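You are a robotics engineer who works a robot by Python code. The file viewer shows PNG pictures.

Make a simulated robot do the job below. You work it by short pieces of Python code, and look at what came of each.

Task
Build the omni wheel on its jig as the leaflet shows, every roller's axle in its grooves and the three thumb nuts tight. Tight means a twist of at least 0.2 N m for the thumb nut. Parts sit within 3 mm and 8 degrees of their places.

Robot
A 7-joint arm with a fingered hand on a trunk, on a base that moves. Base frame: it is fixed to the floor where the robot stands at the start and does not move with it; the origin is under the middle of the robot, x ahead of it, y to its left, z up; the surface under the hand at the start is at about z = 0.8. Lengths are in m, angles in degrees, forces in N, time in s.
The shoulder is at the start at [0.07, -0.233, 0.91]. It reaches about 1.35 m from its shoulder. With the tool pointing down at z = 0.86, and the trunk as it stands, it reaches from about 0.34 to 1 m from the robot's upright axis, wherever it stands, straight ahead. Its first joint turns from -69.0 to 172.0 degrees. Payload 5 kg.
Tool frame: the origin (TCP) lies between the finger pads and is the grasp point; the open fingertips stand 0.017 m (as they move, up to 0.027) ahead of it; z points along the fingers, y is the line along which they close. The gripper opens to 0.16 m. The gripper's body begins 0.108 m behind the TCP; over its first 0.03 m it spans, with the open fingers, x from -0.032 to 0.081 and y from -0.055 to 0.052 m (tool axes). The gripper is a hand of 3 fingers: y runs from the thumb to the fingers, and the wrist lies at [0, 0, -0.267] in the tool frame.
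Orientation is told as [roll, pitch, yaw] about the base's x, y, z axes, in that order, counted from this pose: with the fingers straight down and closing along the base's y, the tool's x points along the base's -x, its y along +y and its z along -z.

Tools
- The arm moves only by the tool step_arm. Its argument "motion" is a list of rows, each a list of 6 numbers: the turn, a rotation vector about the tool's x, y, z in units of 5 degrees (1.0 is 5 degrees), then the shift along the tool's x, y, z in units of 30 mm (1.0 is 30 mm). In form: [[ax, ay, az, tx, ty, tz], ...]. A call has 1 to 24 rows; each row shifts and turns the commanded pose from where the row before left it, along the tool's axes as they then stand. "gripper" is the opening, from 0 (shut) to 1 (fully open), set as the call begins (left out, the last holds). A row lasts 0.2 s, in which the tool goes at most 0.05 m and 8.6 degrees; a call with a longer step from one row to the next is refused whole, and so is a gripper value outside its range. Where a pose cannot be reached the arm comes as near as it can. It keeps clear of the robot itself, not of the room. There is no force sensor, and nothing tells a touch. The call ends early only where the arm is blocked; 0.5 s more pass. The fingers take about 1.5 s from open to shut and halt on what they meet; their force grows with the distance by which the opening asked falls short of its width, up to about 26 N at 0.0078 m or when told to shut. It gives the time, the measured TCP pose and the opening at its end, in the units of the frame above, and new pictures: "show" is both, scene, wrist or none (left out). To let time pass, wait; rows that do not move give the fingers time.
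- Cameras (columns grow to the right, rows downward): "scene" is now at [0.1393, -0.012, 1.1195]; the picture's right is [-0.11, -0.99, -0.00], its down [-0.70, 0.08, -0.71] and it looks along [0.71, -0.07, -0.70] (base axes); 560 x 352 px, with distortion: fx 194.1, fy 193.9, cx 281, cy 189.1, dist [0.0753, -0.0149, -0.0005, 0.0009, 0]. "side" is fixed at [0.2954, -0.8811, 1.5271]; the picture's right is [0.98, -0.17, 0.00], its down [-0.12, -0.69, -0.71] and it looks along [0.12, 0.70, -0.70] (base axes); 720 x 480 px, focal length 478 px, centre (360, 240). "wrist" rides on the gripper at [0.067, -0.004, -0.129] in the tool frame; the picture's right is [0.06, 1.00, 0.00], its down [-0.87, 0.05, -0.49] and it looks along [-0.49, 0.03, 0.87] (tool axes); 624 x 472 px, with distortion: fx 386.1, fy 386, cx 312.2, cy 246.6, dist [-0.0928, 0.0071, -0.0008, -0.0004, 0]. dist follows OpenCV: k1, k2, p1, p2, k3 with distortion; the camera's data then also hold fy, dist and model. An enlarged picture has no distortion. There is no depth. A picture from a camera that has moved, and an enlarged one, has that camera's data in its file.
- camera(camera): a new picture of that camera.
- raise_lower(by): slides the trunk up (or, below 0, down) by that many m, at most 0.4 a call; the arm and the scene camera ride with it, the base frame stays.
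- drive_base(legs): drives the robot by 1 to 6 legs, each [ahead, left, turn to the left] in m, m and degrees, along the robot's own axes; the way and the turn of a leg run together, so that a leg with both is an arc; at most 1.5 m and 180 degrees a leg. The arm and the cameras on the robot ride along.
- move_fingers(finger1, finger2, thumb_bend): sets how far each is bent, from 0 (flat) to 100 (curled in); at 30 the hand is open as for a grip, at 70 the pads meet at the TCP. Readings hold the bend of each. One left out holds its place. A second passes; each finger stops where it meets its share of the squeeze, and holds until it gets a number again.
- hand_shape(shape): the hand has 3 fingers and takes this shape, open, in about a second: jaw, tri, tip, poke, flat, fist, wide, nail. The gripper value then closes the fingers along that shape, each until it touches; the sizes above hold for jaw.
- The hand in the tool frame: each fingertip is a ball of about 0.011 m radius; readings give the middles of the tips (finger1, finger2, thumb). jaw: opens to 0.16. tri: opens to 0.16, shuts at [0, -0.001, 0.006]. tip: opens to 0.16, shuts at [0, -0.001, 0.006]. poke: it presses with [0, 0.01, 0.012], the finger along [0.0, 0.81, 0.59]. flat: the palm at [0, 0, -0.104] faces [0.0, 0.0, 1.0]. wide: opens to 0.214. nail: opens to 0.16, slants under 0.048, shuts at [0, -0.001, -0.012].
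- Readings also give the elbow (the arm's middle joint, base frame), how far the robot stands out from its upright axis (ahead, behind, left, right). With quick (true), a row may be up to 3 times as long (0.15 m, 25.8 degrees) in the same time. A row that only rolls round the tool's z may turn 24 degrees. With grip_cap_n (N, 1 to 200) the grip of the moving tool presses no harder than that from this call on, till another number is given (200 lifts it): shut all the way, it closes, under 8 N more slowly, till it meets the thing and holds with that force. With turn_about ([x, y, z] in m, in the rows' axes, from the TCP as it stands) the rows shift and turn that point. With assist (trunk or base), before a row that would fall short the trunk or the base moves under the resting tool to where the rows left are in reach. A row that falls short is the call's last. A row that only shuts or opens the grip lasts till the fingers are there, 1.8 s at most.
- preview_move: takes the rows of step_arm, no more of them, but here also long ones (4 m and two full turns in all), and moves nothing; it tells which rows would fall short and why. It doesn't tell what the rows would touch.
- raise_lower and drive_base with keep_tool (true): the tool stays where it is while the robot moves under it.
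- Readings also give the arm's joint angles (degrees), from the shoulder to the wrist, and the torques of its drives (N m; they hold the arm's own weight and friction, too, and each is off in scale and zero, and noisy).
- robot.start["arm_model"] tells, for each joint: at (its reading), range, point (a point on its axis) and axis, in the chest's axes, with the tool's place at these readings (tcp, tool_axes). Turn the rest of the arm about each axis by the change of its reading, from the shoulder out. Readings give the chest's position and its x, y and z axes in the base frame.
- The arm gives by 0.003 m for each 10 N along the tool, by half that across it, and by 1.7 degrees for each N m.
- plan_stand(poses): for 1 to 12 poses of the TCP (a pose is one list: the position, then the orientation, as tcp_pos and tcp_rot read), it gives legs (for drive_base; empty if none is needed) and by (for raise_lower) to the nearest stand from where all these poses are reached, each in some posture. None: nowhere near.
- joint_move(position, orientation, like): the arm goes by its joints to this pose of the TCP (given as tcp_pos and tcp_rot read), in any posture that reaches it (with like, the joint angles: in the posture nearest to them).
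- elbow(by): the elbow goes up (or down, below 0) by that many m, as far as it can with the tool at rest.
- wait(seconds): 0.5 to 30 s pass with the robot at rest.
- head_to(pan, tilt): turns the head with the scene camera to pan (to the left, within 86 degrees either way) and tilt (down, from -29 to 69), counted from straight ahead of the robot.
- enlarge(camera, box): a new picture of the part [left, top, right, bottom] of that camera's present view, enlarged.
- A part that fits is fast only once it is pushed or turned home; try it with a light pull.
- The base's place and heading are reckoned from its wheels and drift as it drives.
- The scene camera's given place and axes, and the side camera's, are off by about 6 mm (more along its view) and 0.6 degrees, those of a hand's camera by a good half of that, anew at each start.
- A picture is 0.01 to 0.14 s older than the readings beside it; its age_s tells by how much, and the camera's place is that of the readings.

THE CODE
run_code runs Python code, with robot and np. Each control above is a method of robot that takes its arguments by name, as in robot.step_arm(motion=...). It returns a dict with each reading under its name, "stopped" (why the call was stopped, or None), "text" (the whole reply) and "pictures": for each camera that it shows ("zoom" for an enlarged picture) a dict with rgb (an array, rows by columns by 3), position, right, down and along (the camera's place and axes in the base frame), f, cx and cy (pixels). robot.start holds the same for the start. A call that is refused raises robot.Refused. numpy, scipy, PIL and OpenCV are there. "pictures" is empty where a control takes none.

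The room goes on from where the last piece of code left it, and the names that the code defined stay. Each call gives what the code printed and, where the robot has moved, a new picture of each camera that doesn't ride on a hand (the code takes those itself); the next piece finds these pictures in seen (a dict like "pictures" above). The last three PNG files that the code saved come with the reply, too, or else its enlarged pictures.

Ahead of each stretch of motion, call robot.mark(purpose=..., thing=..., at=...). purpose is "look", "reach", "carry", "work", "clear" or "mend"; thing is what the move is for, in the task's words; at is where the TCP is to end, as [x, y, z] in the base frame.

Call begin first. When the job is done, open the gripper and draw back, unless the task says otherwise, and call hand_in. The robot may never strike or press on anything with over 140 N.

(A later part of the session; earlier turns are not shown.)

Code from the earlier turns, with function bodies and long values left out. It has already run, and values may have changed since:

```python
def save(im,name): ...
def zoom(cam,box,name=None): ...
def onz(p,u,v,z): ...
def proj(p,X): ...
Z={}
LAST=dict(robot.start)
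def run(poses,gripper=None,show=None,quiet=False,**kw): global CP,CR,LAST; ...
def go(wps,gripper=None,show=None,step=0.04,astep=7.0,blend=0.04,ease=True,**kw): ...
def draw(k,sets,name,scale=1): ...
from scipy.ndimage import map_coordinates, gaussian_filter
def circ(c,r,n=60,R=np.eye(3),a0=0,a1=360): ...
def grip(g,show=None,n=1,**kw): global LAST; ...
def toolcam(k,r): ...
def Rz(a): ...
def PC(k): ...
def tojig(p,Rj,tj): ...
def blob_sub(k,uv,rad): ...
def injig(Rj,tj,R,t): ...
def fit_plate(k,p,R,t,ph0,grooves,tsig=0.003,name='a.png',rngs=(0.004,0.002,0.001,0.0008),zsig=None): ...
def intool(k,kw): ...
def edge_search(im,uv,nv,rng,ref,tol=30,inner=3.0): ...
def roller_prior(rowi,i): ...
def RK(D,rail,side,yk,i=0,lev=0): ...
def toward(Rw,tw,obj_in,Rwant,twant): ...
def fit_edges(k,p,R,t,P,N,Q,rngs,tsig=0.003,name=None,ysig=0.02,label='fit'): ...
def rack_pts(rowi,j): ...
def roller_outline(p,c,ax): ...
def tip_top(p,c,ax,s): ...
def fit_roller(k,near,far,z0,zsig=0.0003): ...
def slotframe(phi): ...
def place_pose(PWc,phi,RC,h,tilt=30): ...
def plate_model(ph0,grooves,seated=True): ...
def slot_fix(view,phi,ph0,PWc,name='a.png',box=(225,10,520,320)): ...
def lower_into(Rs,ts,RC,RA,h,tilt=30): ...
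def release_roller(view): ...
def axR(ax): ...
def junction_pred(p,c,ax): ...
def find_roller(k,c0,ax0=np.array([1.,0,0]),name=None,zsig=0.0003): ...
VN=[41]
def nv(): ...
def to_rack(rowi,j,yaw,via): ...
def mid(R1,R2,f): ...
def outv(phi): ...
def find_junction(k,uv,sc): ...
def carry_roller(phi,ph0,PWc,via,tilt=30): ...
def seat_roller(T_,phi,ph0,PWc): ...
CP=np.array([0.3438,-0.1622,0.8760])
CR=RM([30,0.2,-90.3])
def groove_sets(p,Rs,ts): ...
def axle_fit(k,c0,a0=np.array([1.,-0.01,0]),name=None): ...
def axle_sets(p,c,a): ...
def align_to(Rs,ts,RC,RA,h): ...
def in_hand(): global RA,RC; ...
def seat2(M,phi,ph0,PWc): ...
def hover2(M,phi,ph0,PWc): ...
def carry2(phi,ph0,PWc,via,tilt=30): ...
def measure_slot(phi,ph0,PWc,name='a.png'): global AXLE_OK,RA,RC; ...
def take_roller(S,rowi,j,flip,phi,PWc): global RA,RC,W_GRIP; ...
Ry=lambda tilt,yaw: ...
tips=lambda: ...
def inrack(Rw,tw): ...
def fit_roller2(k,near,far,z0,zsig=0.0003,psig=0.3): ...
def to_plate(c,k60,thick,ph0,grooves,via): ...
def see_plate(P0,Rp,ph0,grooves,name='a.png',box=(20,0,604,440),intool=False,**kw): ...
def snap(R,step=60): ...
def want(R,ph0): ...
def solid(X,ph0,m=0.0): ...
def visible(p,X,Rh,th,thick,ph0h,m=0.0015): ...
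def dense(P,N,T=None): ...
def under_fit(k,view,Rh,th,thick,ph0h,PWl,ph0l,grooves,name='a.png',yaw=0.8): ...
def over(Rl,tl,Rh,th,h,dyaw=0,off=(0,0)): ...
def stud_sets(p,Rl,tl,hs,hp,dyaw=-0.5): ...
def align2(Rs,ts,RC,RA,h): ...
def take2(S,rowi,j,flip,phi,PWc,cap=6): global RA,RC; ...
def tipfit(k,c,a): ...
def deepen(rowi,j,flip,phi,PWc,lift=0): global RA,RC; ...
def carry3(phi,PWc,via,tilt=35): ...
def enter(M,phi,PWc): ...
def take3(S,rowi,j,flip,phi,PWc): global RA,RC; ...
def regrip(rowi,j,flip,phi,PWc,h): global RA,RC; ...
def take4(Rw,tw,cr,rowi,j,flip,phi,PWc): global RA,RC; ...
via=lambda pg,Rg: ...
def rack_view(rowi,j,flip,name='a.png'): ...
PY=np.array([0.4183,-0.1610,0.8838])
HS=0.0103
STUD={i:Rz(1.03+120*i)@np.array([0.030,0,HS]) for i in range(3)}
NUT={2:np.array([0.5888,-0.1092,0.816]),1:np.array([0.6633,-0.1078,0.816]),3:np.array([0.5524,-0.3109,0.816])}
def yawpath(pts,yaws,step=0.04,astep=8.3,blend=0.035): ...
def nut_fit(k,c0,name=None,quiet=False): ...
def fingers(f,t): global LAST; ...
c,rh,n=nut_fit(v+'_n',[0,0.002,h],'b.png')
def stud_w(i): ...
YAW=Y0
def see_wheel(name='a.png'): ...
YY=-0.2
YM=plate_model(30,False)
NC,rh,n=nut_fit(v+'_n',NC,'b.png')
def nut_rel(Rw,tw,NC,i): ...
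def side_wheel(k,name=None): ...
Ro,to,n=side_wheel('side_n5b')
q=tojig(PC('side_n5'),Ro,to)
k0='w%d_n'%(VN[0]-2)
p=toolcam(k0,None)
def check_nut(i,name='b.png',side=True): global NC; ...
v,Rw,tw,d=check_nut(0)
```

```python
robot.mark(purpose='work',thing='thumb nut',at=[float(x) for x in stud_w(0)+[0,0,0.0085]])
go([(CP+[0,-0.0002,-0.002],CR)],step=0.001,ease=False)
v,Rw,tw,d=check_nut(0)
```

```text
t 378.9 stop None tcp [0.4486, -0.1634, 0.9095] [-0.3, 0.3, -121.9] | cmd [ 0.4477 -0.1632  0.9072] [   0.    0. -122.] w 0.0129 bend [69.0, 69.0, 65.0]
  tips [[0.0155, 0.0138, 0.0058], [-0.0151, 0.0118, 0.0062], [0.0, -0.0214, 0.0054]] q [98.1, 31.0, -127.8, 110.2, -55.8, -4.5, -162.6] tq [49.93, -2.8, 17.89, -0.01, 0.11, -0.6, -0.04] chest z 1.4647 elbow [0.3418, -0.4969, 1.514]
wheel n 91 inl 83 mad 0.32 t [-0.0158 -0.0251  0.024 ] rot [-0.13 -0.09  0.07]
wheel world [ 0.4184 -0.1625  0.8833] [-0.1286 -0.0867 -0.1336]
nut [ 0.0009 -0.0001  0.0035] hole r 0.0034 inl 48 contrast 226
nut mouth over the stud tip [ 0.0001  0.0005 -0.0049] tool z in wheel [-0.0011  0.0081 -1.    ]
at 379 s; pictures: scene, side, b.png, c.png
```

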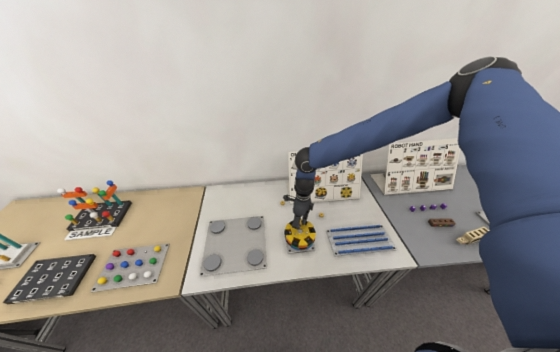

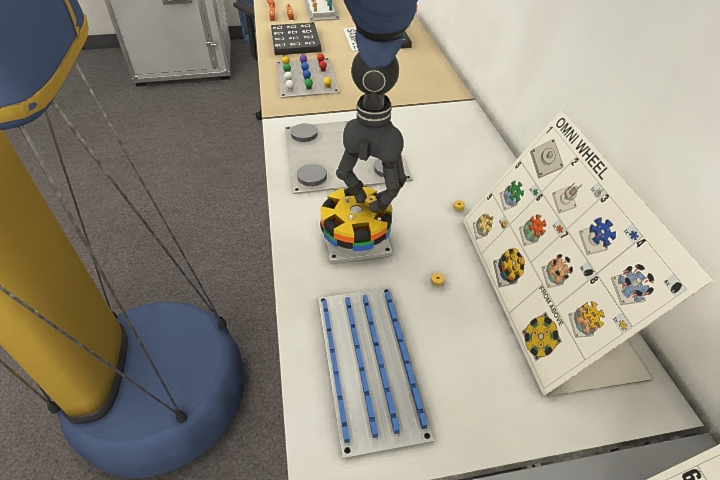

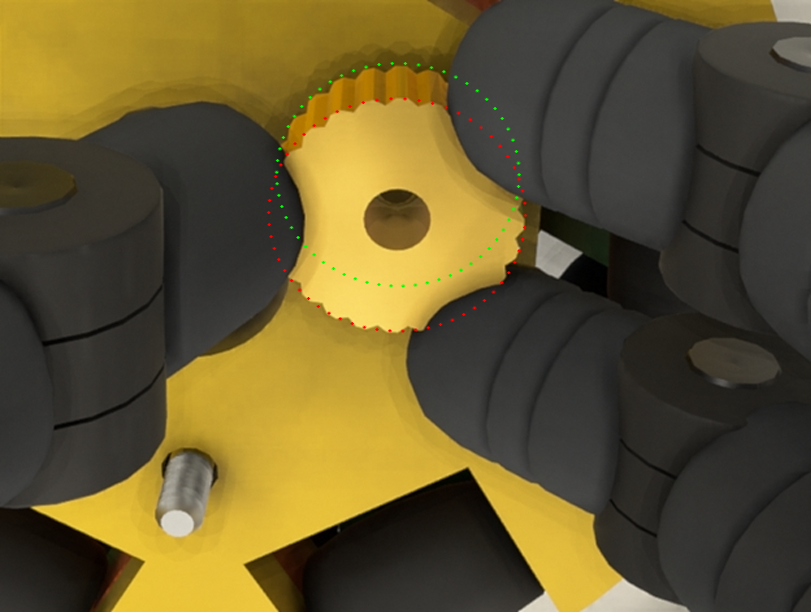

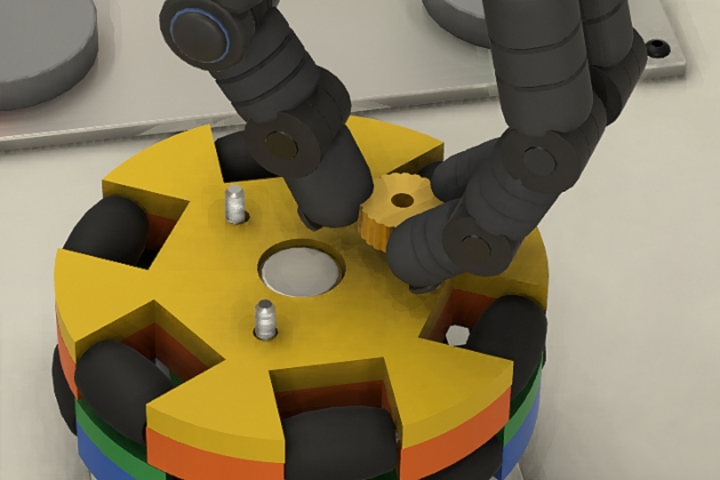

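```python
go([(CP+[0,0,-0.002],CR)],step=0.001,ease=False)
v,Rw,tw,d=check_nut(0)
```

```text
t 379.5 stop None tcp [0.4475, -0.1625, 0.9062] [-0.3, 0.3, -121.9] | cmd [ 0.4477 -0.1632  0.9052] [   0.    0. -122.] w 0.013 bend [69.0, 69.0, 65.0]
  tips [[0.0149, 0.0139, 0.0051], [-0.0151, 0.0118, 0.0062], [0.0, -0.0214, 0.0054]] q [98.0, 31.0, -127.9, 110.2, -55.7, -4.6, -162.6] tq [49.58, -1.13, 18.99, 0.81, 0.6, -0.74, -0.03] chest z 1.4647 elbow [0.342, -0.4998, 1.5142]
wheel n 91 inl 84 mad 0.33 t [-0.0155 -0.0251  0.0222] rot [-0.03 -0.06  0.02]
wheel world [ 0.4177 -0.1623  0.8841] [-0.0347 -0.0556 -0.1811]
nut [ 0.0006 -0.0002  0.0035] hole r 0.00339 inl 48 contrast 224
nut mouth over the stud tip [-0.0004  0.     -0.0066] tool z in wheel [-0.0017  0.0082 -1.    ]
at 380 s; pictures: scene, side, b.png, c.png
```

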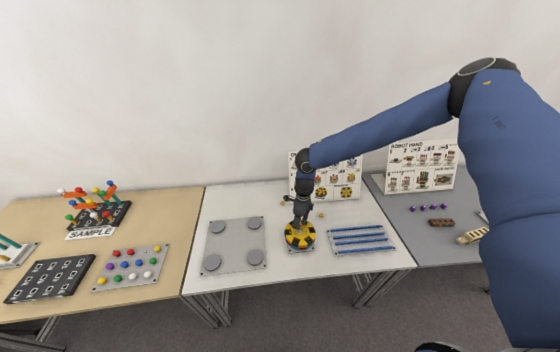

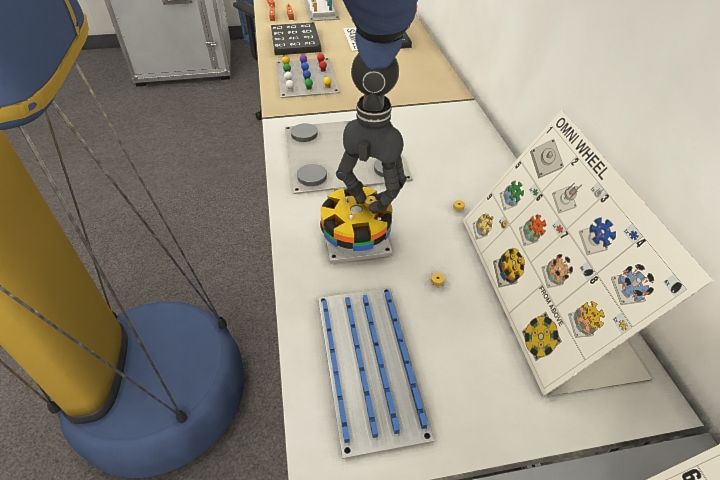

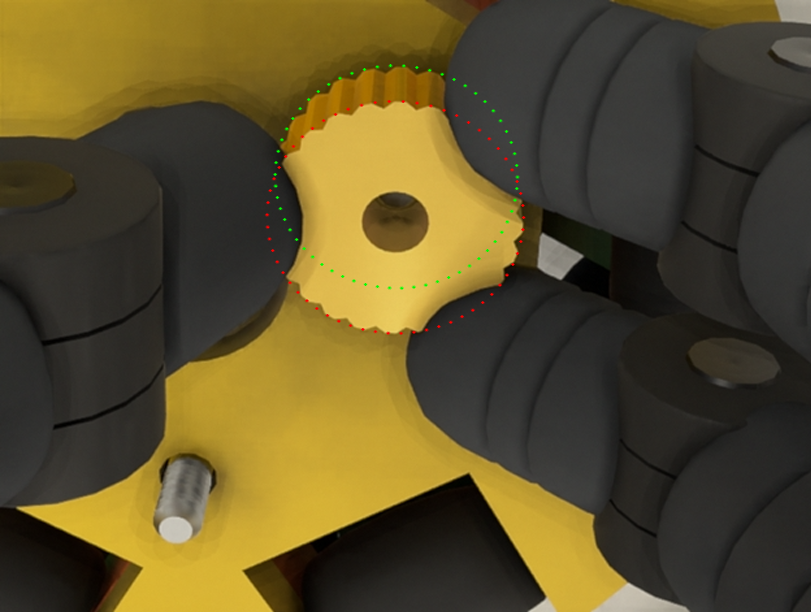

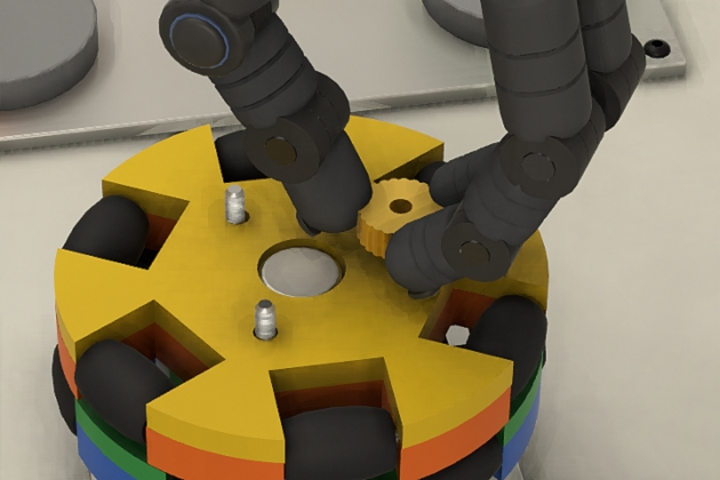

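```python
go([(CP+[0,0,-0.0013],CR)],step=0.001,ease=False)
v,Rw,tw,d=check_nut(0)
```

```text
t 380.2 stop None tcp [0.4475, -0.1625, 0.9057] [-0.3, 0.4, -121.9] | cmd [ 0.4477 -0.1632  0.9039] [   0.    0. -122.] w 0.013 bend [69.0, 69.0, 65.0]
  tips [[0.0149, 0.0139, 0.0051], [-0.0151, 0.0118, 0.0062], [0.0, -0.0214, 0.0054]] q [97.9, 31.0, -127.9, 110.1, -55.7, -4.6, -162.7] tq [46.57, -2.48, 19.38, 2.14, 0.49, -0.4, 0.04] chest z 1.4637 elbow [0.3442, -0.4958, 1.5105]
wheel n 91 inl 83 mad 0.34 t [-0.0155 -0.0251  0.0217] rot [-0.04 -0.04  0.03]
wheel world [ 0.4177 -0.1622  0.8841] [-0.042  -0.0407 -0.1725]
nut [ 0.0004 -0.0003  0.0035] hole r 0.0034 inl 48 contrast 246
nut mouth over the stud tip [-0.0005 -0.0001 -0.0071] tool z in wheel [-0.0006  0.0088 -1.    ]
at 380 s; pictures: scene, side, b.png, c.png
```

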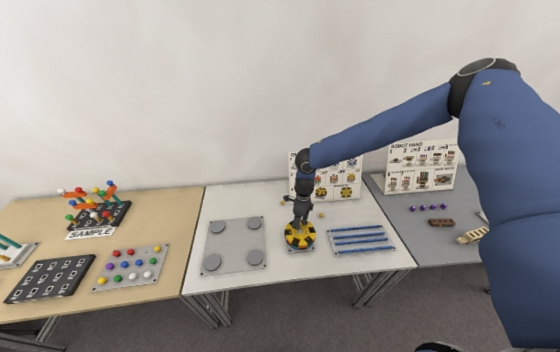

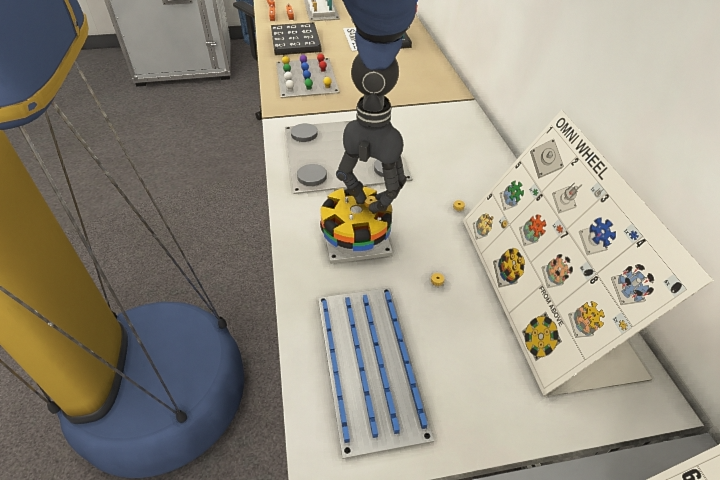

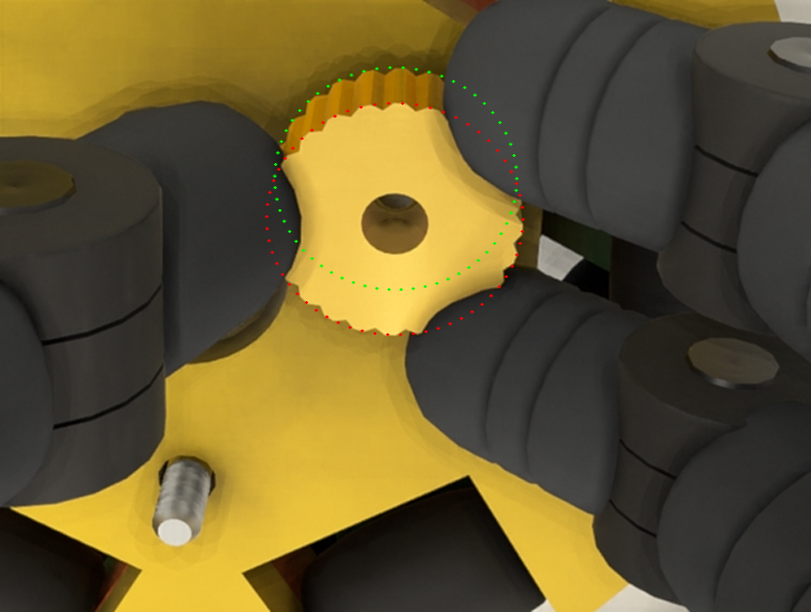

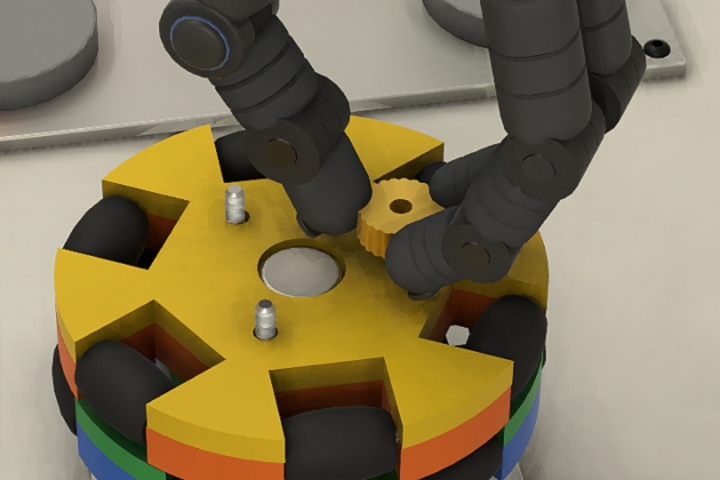

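```python
def nut_side(i,k=None,name='c.png',h0=0.018):
    """height of the nut's top over the plate and its sideways offset, by the side camera"""
    k=k or nv()+'_sd';key='side_'+k;c=[int(x) for x in proj(tojig(PC('side_n5'),Ro,to),STUD[i]+[0,0,0.006])[0]/720*0] 
    Z[key]=zoom('side',[325,172,397,244]);q=tojig(PC(key),Ro,to);im=gaussian_filter(Z[key]['rgb'].astype(float),(0.8,0.8,0));g=im[...,0]+im[...,1]
    an=np.radians(np.arange(0,360,10));D=np.c_[np.cos(an),np.sin(an),0*an];best=None
    for h in np.arange(0.012,0.024,0.00005):
        for dx in np.arange(-0.0015,0.00151,0.0001):
            c=np.r_[STUD[i][:2]+[dx,0],h];s=np.mean(map_coordinates(g,proj(q,c+D*0.0038).T[::-1],order=1)-map_coordinates(g,proj(q,c+D*0.0029).T[::-1],order=1))
            if best is None or s>best[0]: best=(s,c,dx)
    print('side: nut top',round(best[1][2],5),'dx',round(best[2],4),'contrast',round(best[0]))
    if name: draw(key,[proj(q,best[1]+D*0.0034)],name,1.3)
    return best[1][2]
def stroke(y1,feed,pivot,dmax=20,**kw):
    global YAW
    c=CP+CR@pivot;N=max(2,int(np.ceil(abs(y1-YAW)/dmax+0.9)));w=np.ones(N);w[0]=0.55;w[-1]=0.55;f=np.cumsum(w)/w.sum();ps=[]
    for x in f: R=Rz((y1-YAW)*x)@CR;ps.append((c-[0,0,feed*x]-R@pivot,R))
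    r=run(ps,quick=True,**kw);YAW=y1;return r
h0=nut_side(0,name='a.png')
NC=np.array([0.0008,-0.0003,0.0027])
r=stroke(110,0.0004,NC)
h1=nut_side(0)
v,Rw,tw,d=check_nut(0,side=False)
```

```text
side: nut top 0.01885 dx -0.0003 contrast 177
t 382.2 stop None tcp [0.4476, -0.1594, 0.9064] [-0.1, -0.4, 109.9] | cmd [ 0.4474 -0.1617  0.9035] [  0.   0. 110.] w 0.0133 bend [69.0, 69.0, 65.0]
  tips [[0.0147, 0.0134, 0.0049], [-0.0151, 0.0118, 0.0062], [0.0, -0.0214, 0.0054]] q [89.3, 35.3, -114.3, 109.4, -66.4, -8.7, -37.4] tq [45.58, -0.38, 17.66, 2.61, -0.21, -0.16, -0.07] chest z 1.4625 elbow [0.3256, -0.5291, 1.4401]
side: nut top 0.01835 dx -0.0003 contrast 166
wheel n 90 inl 84 mad 0.28 t [-0.0088  0.0277  0.0212] rot [ 0.04  0.06 -0.13]
wheel world [ 0.4173 -0.1622  0.8841] [ 0.0417  0.0641 -0.3321]
nut [ 0.0007 -0.0003  0.0027] hole r 0.00338 inl 48 contrast 243
nut mouth over the stud tip [-0.0005  0.0002 -0.0068] tool z in wheel [-0.0008  0.0055 -1.    ]
at 382 s; pictures: scene, side, a.png, c.png, b.png
```

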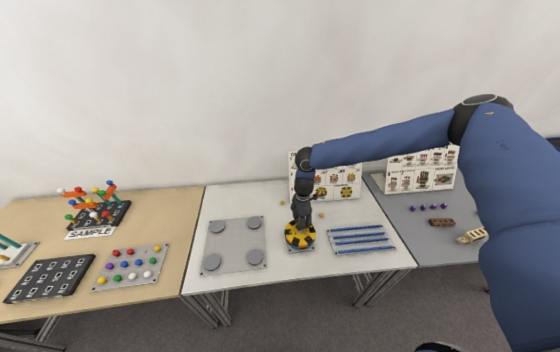

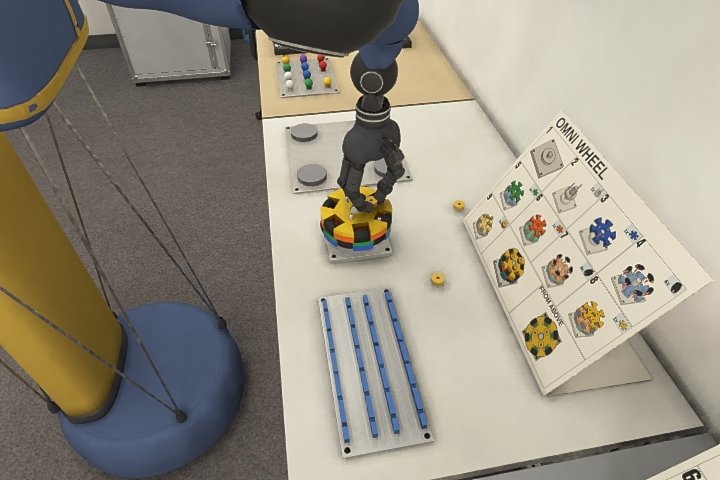

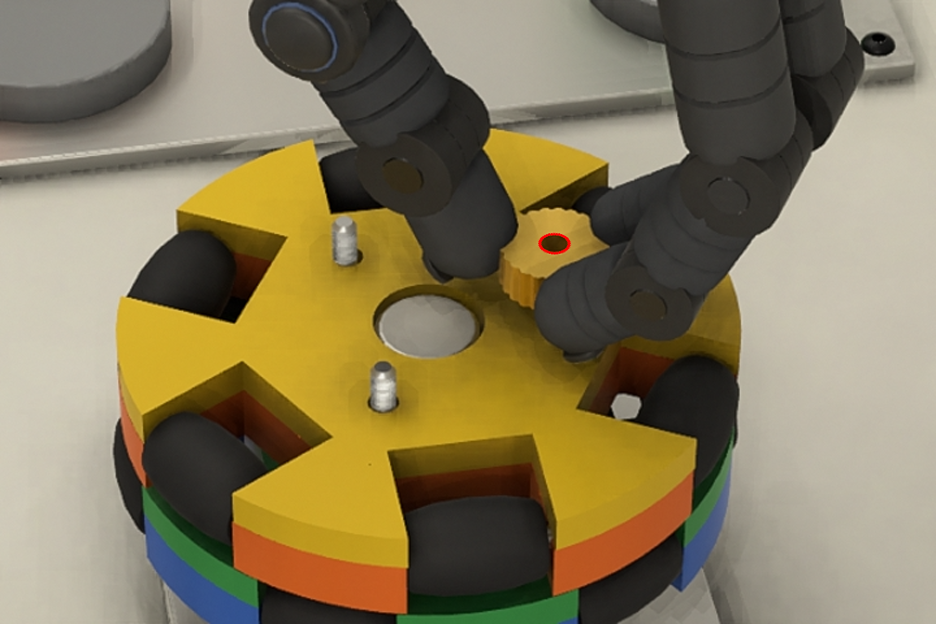

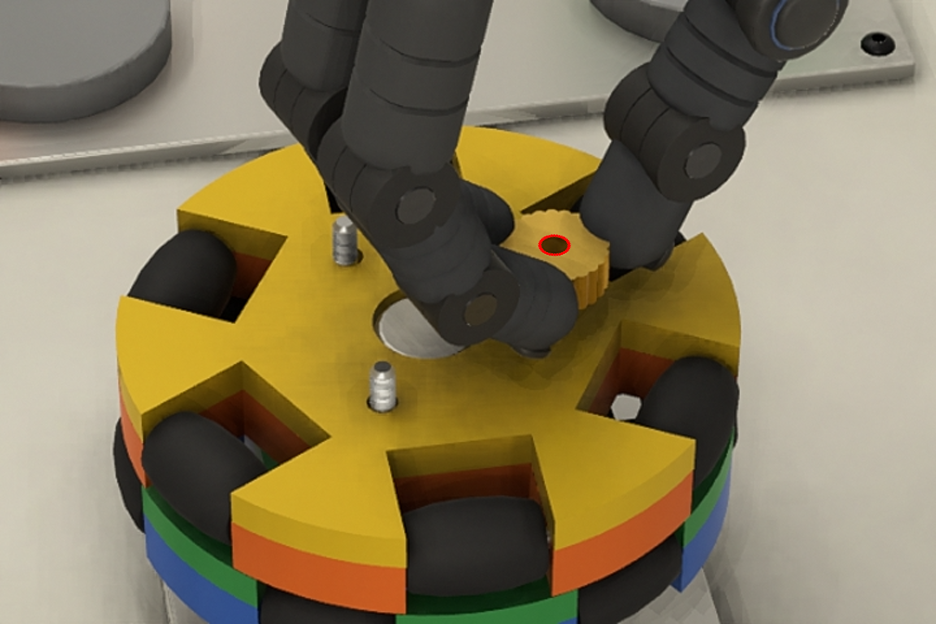

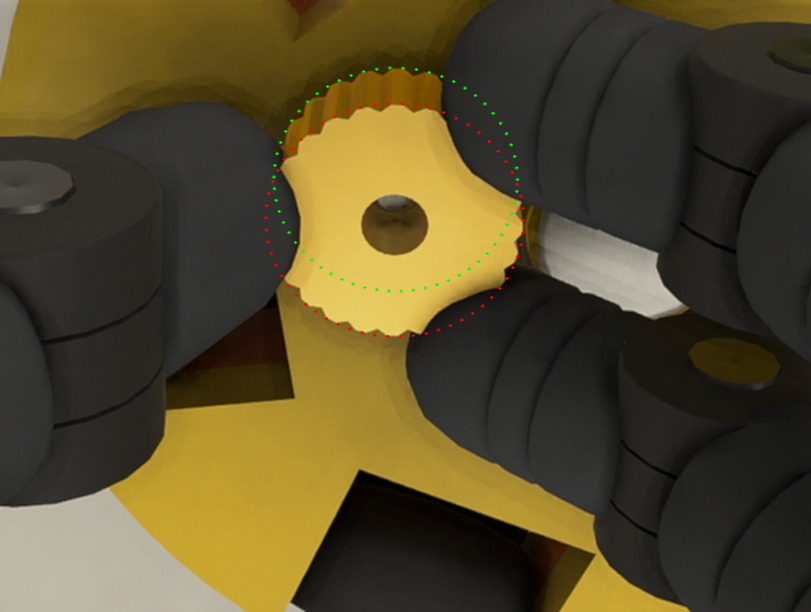

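```python
print(CP,YAW,NC,NUT,STUD)
print(LAST['text'])
zoom('side',[310,170,400,260],'a.png')
```

```text
[ 0.4474 -0.1617  0.9035] 110 [ 0.0007 -0.0003  0.0027] {2: array([ 0.5888, -0.1092,  0.816 ]), 1: array([ 0.6633, -0.1078,  0.816 ]), 3: array([ 0.5524, -0.3109,  0.816 ])} {0: array([0.03  , 0.0005, 0.0103]), 1: array([-0.0155,  0.0257,  0.0103]), 2: array([-0.0145, -0.0262,  0.0103])}
time_s: 382.2
tcp_pos: [0.4476, -0.1594, 0.9064]
tcp_rot: [-0.1, -0.4, 109.9]
grip_width: 0.0133
shape: jaw
bend: [69.0, 69.0, 65.0]
fingertips: [[0.0147, 0.0134, 0.0049], [-0.0151, 0.0118, 0.0062], [0.0, -0.0214, 0.0054]]
joint angles: [89.3, 35.3, -114.3, 109.4, -66.4, -8.7, -37.4]
joint torques: [45.58, -0.38, 17.66, 2.61, -0.21, -0.16, -0.07]
elbow: [0.3256, -0.5291, 1.4401]
joints allow a turn about the tool's z of: [210.0, -140.0]
trunk travel left (down, up): [-0.852, 0.088]
robot x, y, heading: [-0.2214, -0.0049, -0.0]
stands out: [0.75, 0.28, 0.28, 0.627]
chest position: [-0.2144, -0.0066, 1.4625]
chest axes: [[1.0, -0.0001, -0.0045], [0.0001, 1.0, 0.0036], [0.0045, -0.0036, 1.0]]
head pan, tilt: [-6.1, 44.5]
at 382 s; pictures: a.png
```

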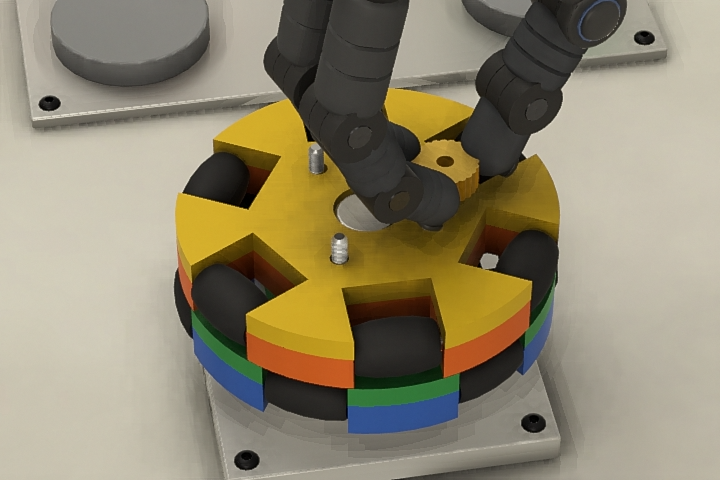

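```python
r=stroke(-90,0.0004,NC)
print(r['text'])
nut_side(0,name='c.png')
v,Rw,tw,d=check_nut(0,'b.png',side=False)
zoom('side',[310,170,400,260],'a.png')
```

```text
t 384.9 stop None tcp [0.4491, -0.1618, 0.9044] [0.1, 0.2, -89.9] | cmd [ 0.4481 -0.163   0.9031] [  0.   0. -90.] w 0.0129 bend [69.0, 69.0, 65.0]
  tips [[0.0149, 0.0131, 0.0058], [-0.0151, 0.0118, 0.0062], [0.0, -0.0214, 0.0054]] q [82.8, 37.2, -104.8, 108.7, -73.5, -11.8, 160.5] tq [44.75, 1.23, 20.76, 2.7, 0.26, -0.34, 0.07] chest z 1.461 elbow [0.3155, -0.5465, 1.391]
time_s: 384.9
tcp_pos: [0.4491, -0.1618, 0.9044]
tcp_rot: [0.1, 0.2, -89.9]
grip_width: 0.0129
shape: jaw
bend: [69.0, 69.0, 65.0]
fingertips: [[0.0149, 0.0131, 0.0058], [-0.0151, 0.0118, 0.0062], [0.0, -0.0214, 0.0054]]
joint angles: [82.8, 37.2, -104.8, 108.7, -73.5, -11.8, 160.5]
joint torques: [44.75, 1.23, 20.76, 2.7, 0.26, -0.34, 0.07]
elbow: [0.3155, -0.5465, 1.391]
joints allow a turn about the tool's z of: [10.0, -340.0]
trunk travel left (down, up): [-0.852, 0.088]
robot x, y, heading: [-0.2215, -0.0049, -0.0]
stands out: [0.757, 0.28, 0.28, 0.637]
chest position: [-0.2149, -0.0069, 1.461]
chest axes: [[1.0, -0.0002, -0.0045], [0.0002, 1.0, 0.0037], [0.0045, -0.0037, 1.0]]
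head pan, tilt: [-6.1, 44.5]
side: nut top 0.01815 dx -0.0009 contrast 172
wheel n 108 inl 107 mad 0.27 t [-0.0001 -0.0299  0.0209] rot [-0.07  0.04 -0.29]
wheel world [ 0.4169 -0.1619  0.8825] [-0.07    0.0445 -0.4935]
nut [ 0.0005 -0.0001  0.0027] hole r 0.00338 inl 48 contrast 256
nut mouth over the stud tip [-0.0002  0.0003 -0.0071] tool z in wheel [ 0.0006  0.0049 -1.    ]
at 385 s; pictures: scene, side, c.png, b.png, a.png
```

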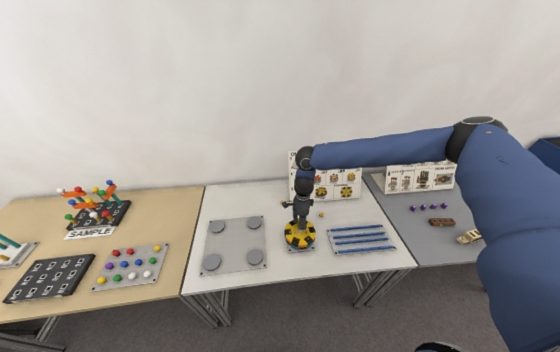

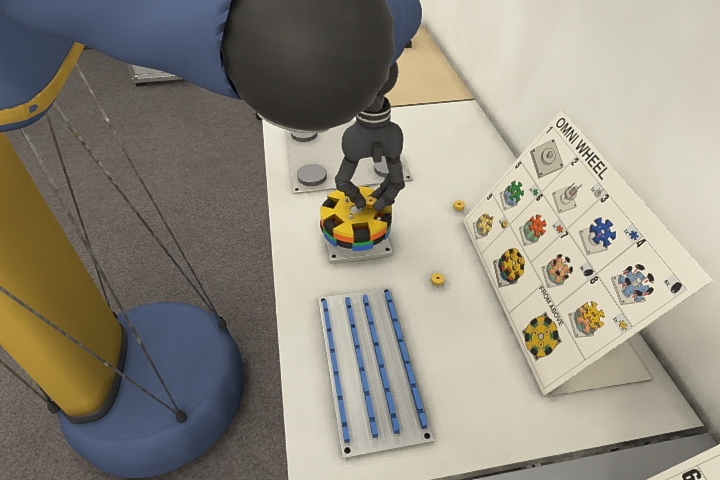

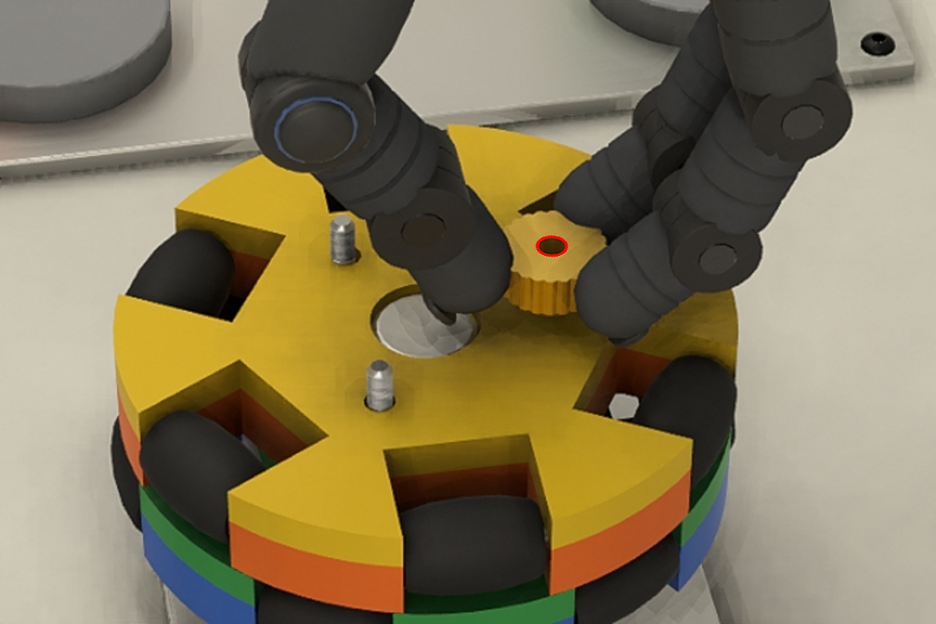

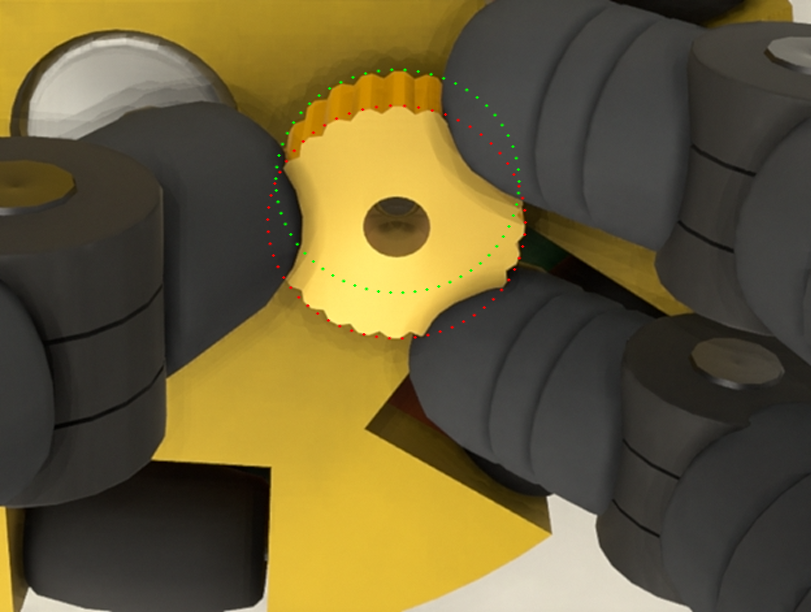

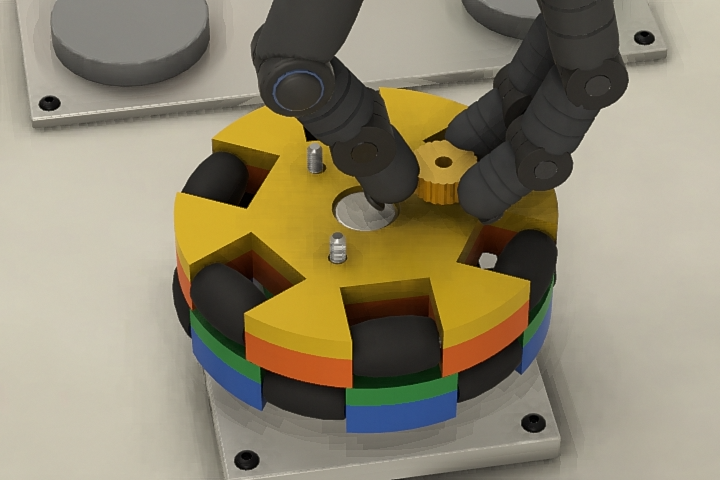

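```python
robot.mark(purpose='work',thing='first thumb nut',at=[0.448,-0.162,0.903])
grip(0.18)
stroke(238,0,NC,dmax=23)
nut_side(0,name=None)
v,Rw,tw,n=see_wheel(None)
Z[v+'_n']=zoom('wrist',[230,160,390,320]);c2,rh,m=nut_fit(v+'_n',NC,'b.png')
print('stud in tool',tw+Rw@STUD[0],'plate',tw[2])
zoom('side',[310,170,400,260],'a.png')
```

```text
t 386.1 stop None tcp [0.4493, -0.1614, 0.904] [0.1, 0.2, -89.7] | cmd [ 0.4481 -0.163   0.9031] [  0.   0. -90.] w 0.0281 bend [63.0, 63.0, 63.0]
  tips [[0.0146, 0.0257, 0.006], [-0.015, 0.0251, 0.0059], [0.0002, -0.0266, 0.004]] q [82.8, 37.2, -104.8, 108.7, -73.4, -11.8, 160.3] tq [46.79, 1.47, 20.74, 4.01, -0.3, -0.4, -0.21] chest z 1.4611 elbow [0.3138, -0.5422, 1.3932]
t 390.4 stop None tcp [0.447, -0.1631, 0.9023] [-0.2, 0.2, -121.8] | cmd [ 0.4478 -0.1629  0.9031] [   0.    0. -122.] w 0.0275 bend [63.0, 63.0, 63.0]
  tips [[0.0146, 0.0257, 0.006], [-0.015, 0.0251, 0.0059], [-0.0005, -0.0258, 0.0048]] q [102.4, 27.5, -135.2, 110.7, -49.4, -2.6, -160.3] tq [48.72, -3.04, 17.57, -0.18, -0.02, -0.62, 0.02] chest z 1.4624 elbow [0.3509, -0.4702, 1.5459]
side: nut top 0.01815 dx -0.0009 contrast 192
wheel n 92 inl 85 mad 0.32 t [-0.0148 -0.0252  0.0196] rot [-0.07 -0.03 -0.3 ]
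wheel world [ 0.4179 -0.162   0.8841] [-0.069  -0.026  -0.4973]
nut [ 0.0007 -0.0002  0.0027] hole r 0.00341 inl 48 contrast 258
stud in tool [0.0013 0.0001 0.0093] plate 0.019640918275998134
at 390 s; pictures: scene, side, b.png, a.png
```

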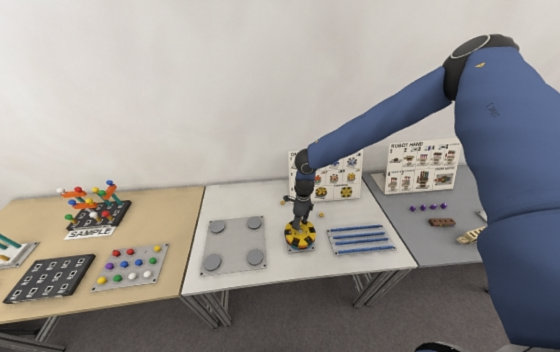

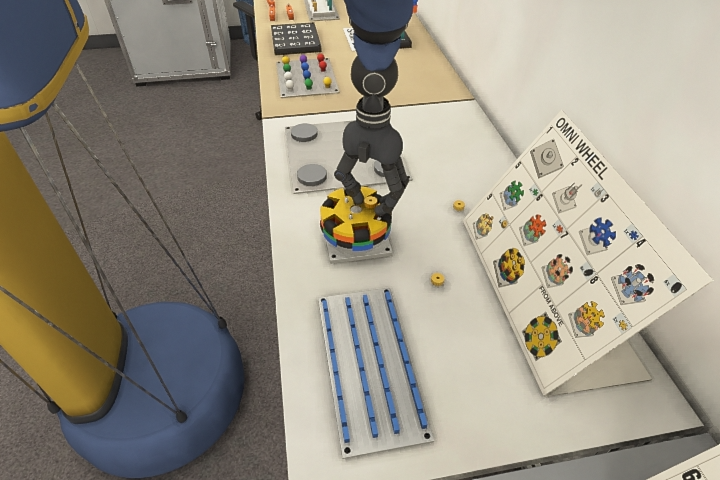

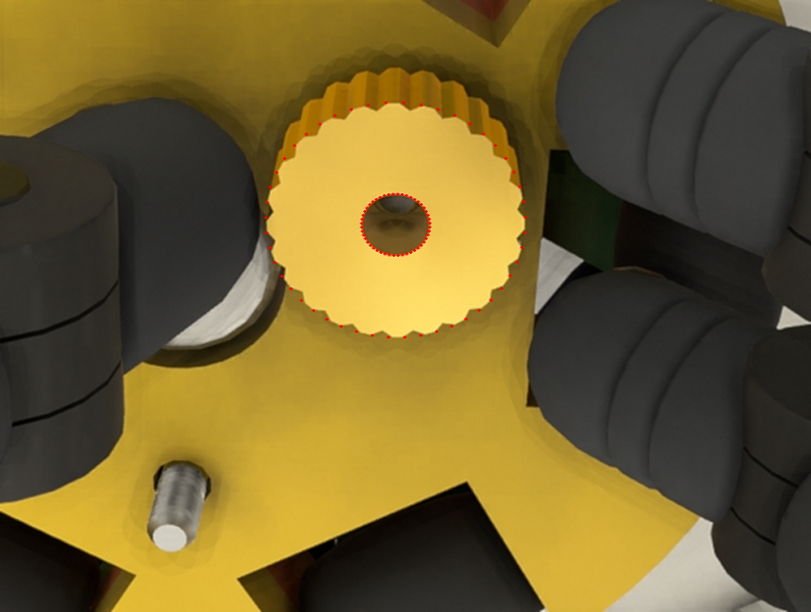

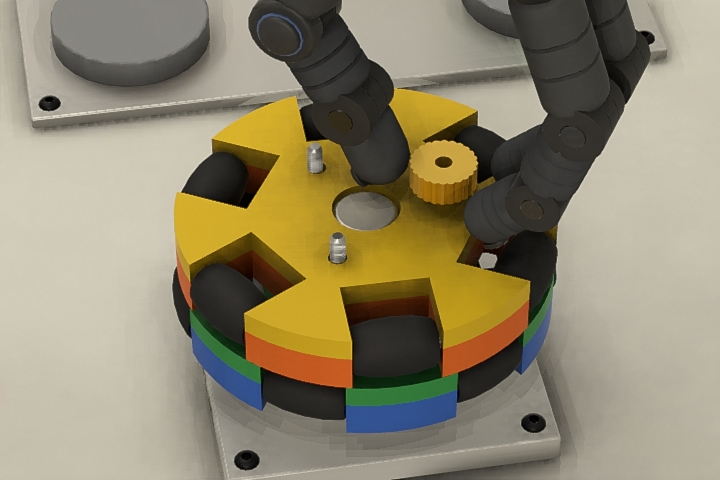

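```python
run([(CP+CR@np.array([0.0006,0,0])+[0,0,0.0004],CR)]*1,gripper=0,grip_cap_n=10)
grip(0)
NC=np.array([0.0007,-0.0002,0.002])
v,Rw,tw,d=check_nut(0,None,side=False);print('plate',tw[2])
r=stroke(-90,0.0008,NC)
nut_side(0,name=None)
v,Rw,tw,d=check_nut(0,'b.png',side=False);print('plate',tw[2])
zoom('side',[310,170,400,260],'a.png')
```

```text
t 392.5 stop None tcp [0.4471, -0.1621, 0.9029] [-0.2, 0.1, -121.8] | cmd [ 0.4481 -0.1624  0.9035] [   0.    0. -122.] w 0.0149 bend [68.0, 69.0, 64.0]
  tips [[0.0153, 0.015, 0.0061], [-0.0149, 0.0118, 0.0059], [0.0, -0.0238, 0.0039]] q [101.2, 28.3, -133.4, 110.5, -51.0, -3.2, -160.8] tq [51.2, -2.14, 18.97, 1.6, 0.67, -0.2, -0.13] chest z 1.4629 elbow [0.3508, -0.4748, 1.5374]
t 393.0 stop None tcp [0.4473, -0.162, 0.903] [-0.2, 0.1, -121.8] | cmd [ 0.4481 -0.1624  0.9035] [   0.    0. -122.] w 0.0137 bend [68.0, 69.0, 64.0]
  tips [[0.0144, 0.014, 0.0069], [-0.0149, 0.0118, 0.0059], [0.0001, -0.0219, 0.0033]] q [101.2, 28.3, -133.4, 110.5, -51.0, -3.2, -160.8] tq [50.42, -3.73, 19.25, 0.71, 0.67, -0.4, -0.07] chest z 1.4629 elbow [0.3508, -0.4748, 1.5374]
wheel n 90 inl 83 mad 0.34 t [-0.0154 -0.0251  0.0197] rot [-0.1  -0.04 -0.27]
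wheel world [ 0.418  -0.162   0.8837] [-0.0957 -0.0374 -0.4725]
nut [0.0005 0.     0.002 ] hole r 0.00339 inl 48 contrast 243
nut mouth over the stud tip [-0.0003 -0.     -0.0076] tool z in wheel [-0.0025  0.0052 -1.    ]
plate 0.019745363456082844
t 397.0 stop None tcp [0.4473, -0.1618, 0.9044] [0.1, 0.2, -89.9] | cmd [ 0.4484 -0.1625  0.9027] [  0.   0. -90.] w 0.0131 bend [68.0, 69.0, 64.0]
  tips [[0.0149, 0.0123, 0.0076], [-0.0149, 0.0118, 0.0059], [0.0001, -0.0219, 0.0033]] q [83.0, 37.2, -105.0, 109.0, -73.4, -11.8, 160.8] tq [45.77, 1.46, 23.14, 6.15, 0.19, 0.43, -0.17] chest z 1.4591 elbow [0.3127, -0.5464, 1.3938]
side: nut top 0.01775 dx -0.0014 contrast 179
wheel n 109 inl 106 mad 0.27 t [ 0.0001 -0.0298  0.02  ] rot [-0.4  -0.38 -1.33]
wheel world [ 0.4177 -0.1627  0.885 ] [-0.3925 -0.3815 -1.5315]
nut [ 0.0005 -0.0002  0.002 ] hole r 0.00337 inl 48 contrast 257
nut mouth over the stud tip [-0.0005  0.0006 -0.0075] tool z in wheel [-0.0063  0.0103 -0.9999]
plate 0.019969150613372566
at 397 s; pictures: scene, side, b.png, a.png
```

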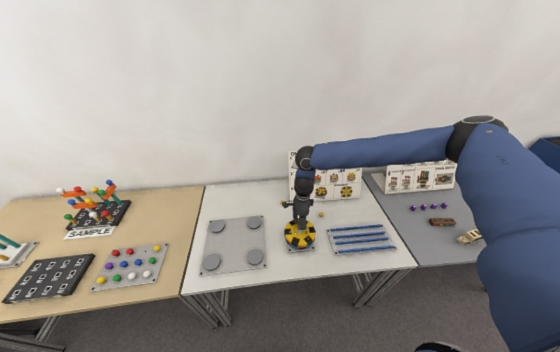

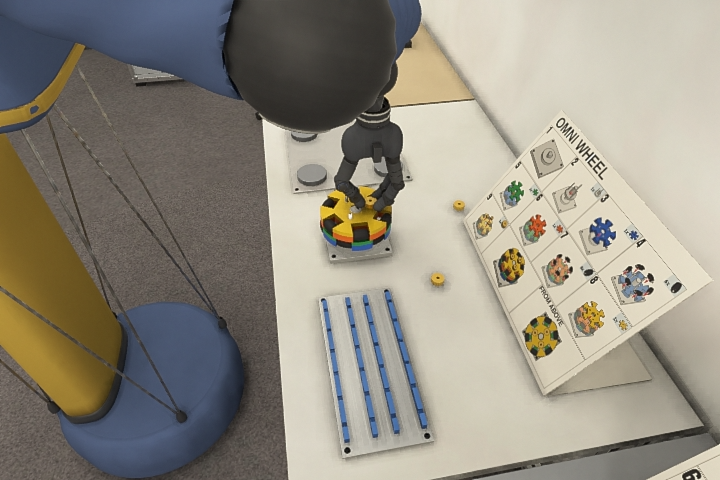

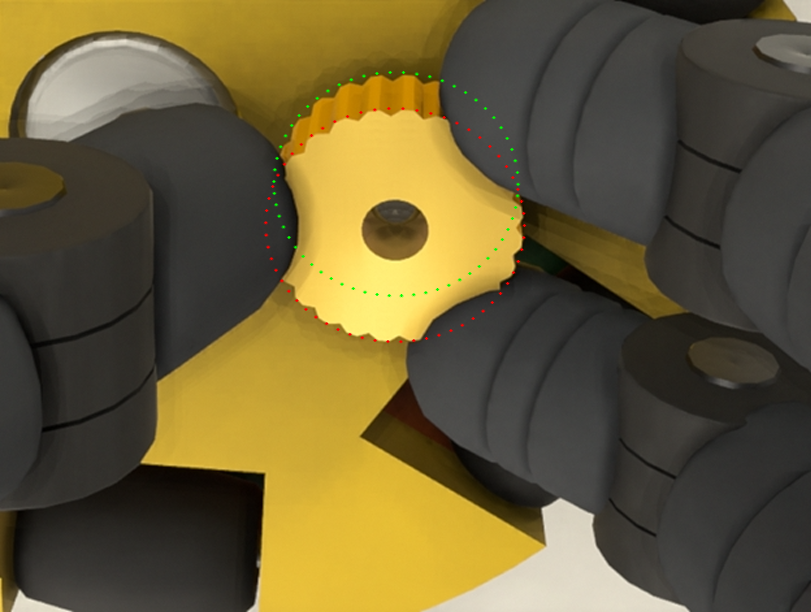

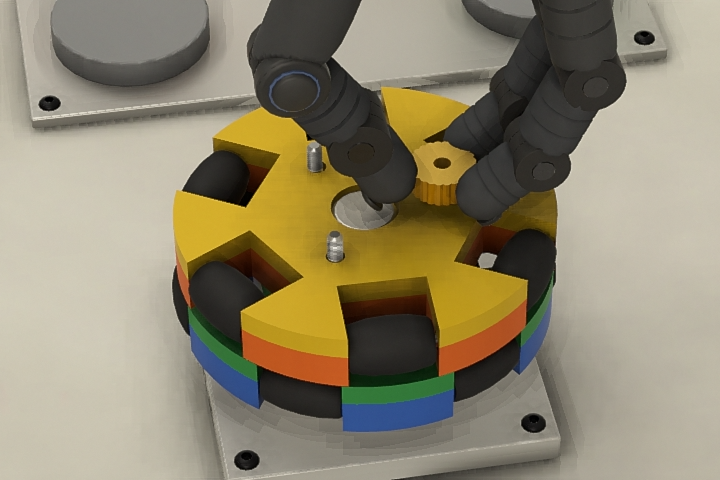

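```python
ks=[k for k in Z if k.endswith('_n')][-8:];print(ks)
from PIL import Image
ims=[]
for k in ks:
    im=Z[k]['rgb'];p=toolcam(k,None)
    try:
        c,rr,m=nut_fit(k,np.array([0.0007,0,0.002]),quiet=True);u=proj(p,c[None])[0]
    except Exception as e: print(e);continue
    x,y=int(u[0]),int(u[1]);cr=im[y-40:y+40,x-40:x+40].astype(float);cr=np.clip(cr/160,0,1)**0.8*255
    ims.append(np.array(Image.fromarray(cr.astype('uint8')).resize((320,320),Image.BICUBIC)));print(k,c,rr,m)
while len(ims)<8: ims.append(ims[0]*0)
save(np.vstack([np.hstack(ims[:4]),np.hstack(ims[4:8])]),'a.png')
zoom('wrist',[285,195,335,245],'b.png')
zoom('side',[350,180,390,215],'c.png')
```

```text
['w206_n', 'w207_n', 'w208_n', 'w211_n', 'w213_n', 'w215_n', 'w216_n', 'w218_n']
w206_n [ 0.0016 -0.0001  0.002 ] 0.0033604455544364994 48
w207_n [ 0.0014 -0.0002  0.002 ] 0.0033479757122114764 48
w208_n [ 0.0012 -0.0003  0.002 ] 0.0033625925762409445 48
w211_n [ 0.001  -0.0003  0.002 ] 0.003364159182028721 48
w213_n [ 0.0008 -0.0001  0.002 ] 0.00335905646626711 48
w215_n [ 0.001  -0.0002  0.002 ] 0.0033945234445444217 48
w216_n [0.0005 0.     0.002 ] 0.0033870587770542973 48
w218_n [ 0.0005 -0.0002  0.002 ] 0.003368865613531295 48
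at 397 s; pictures: a.png, b.png, c.png
```

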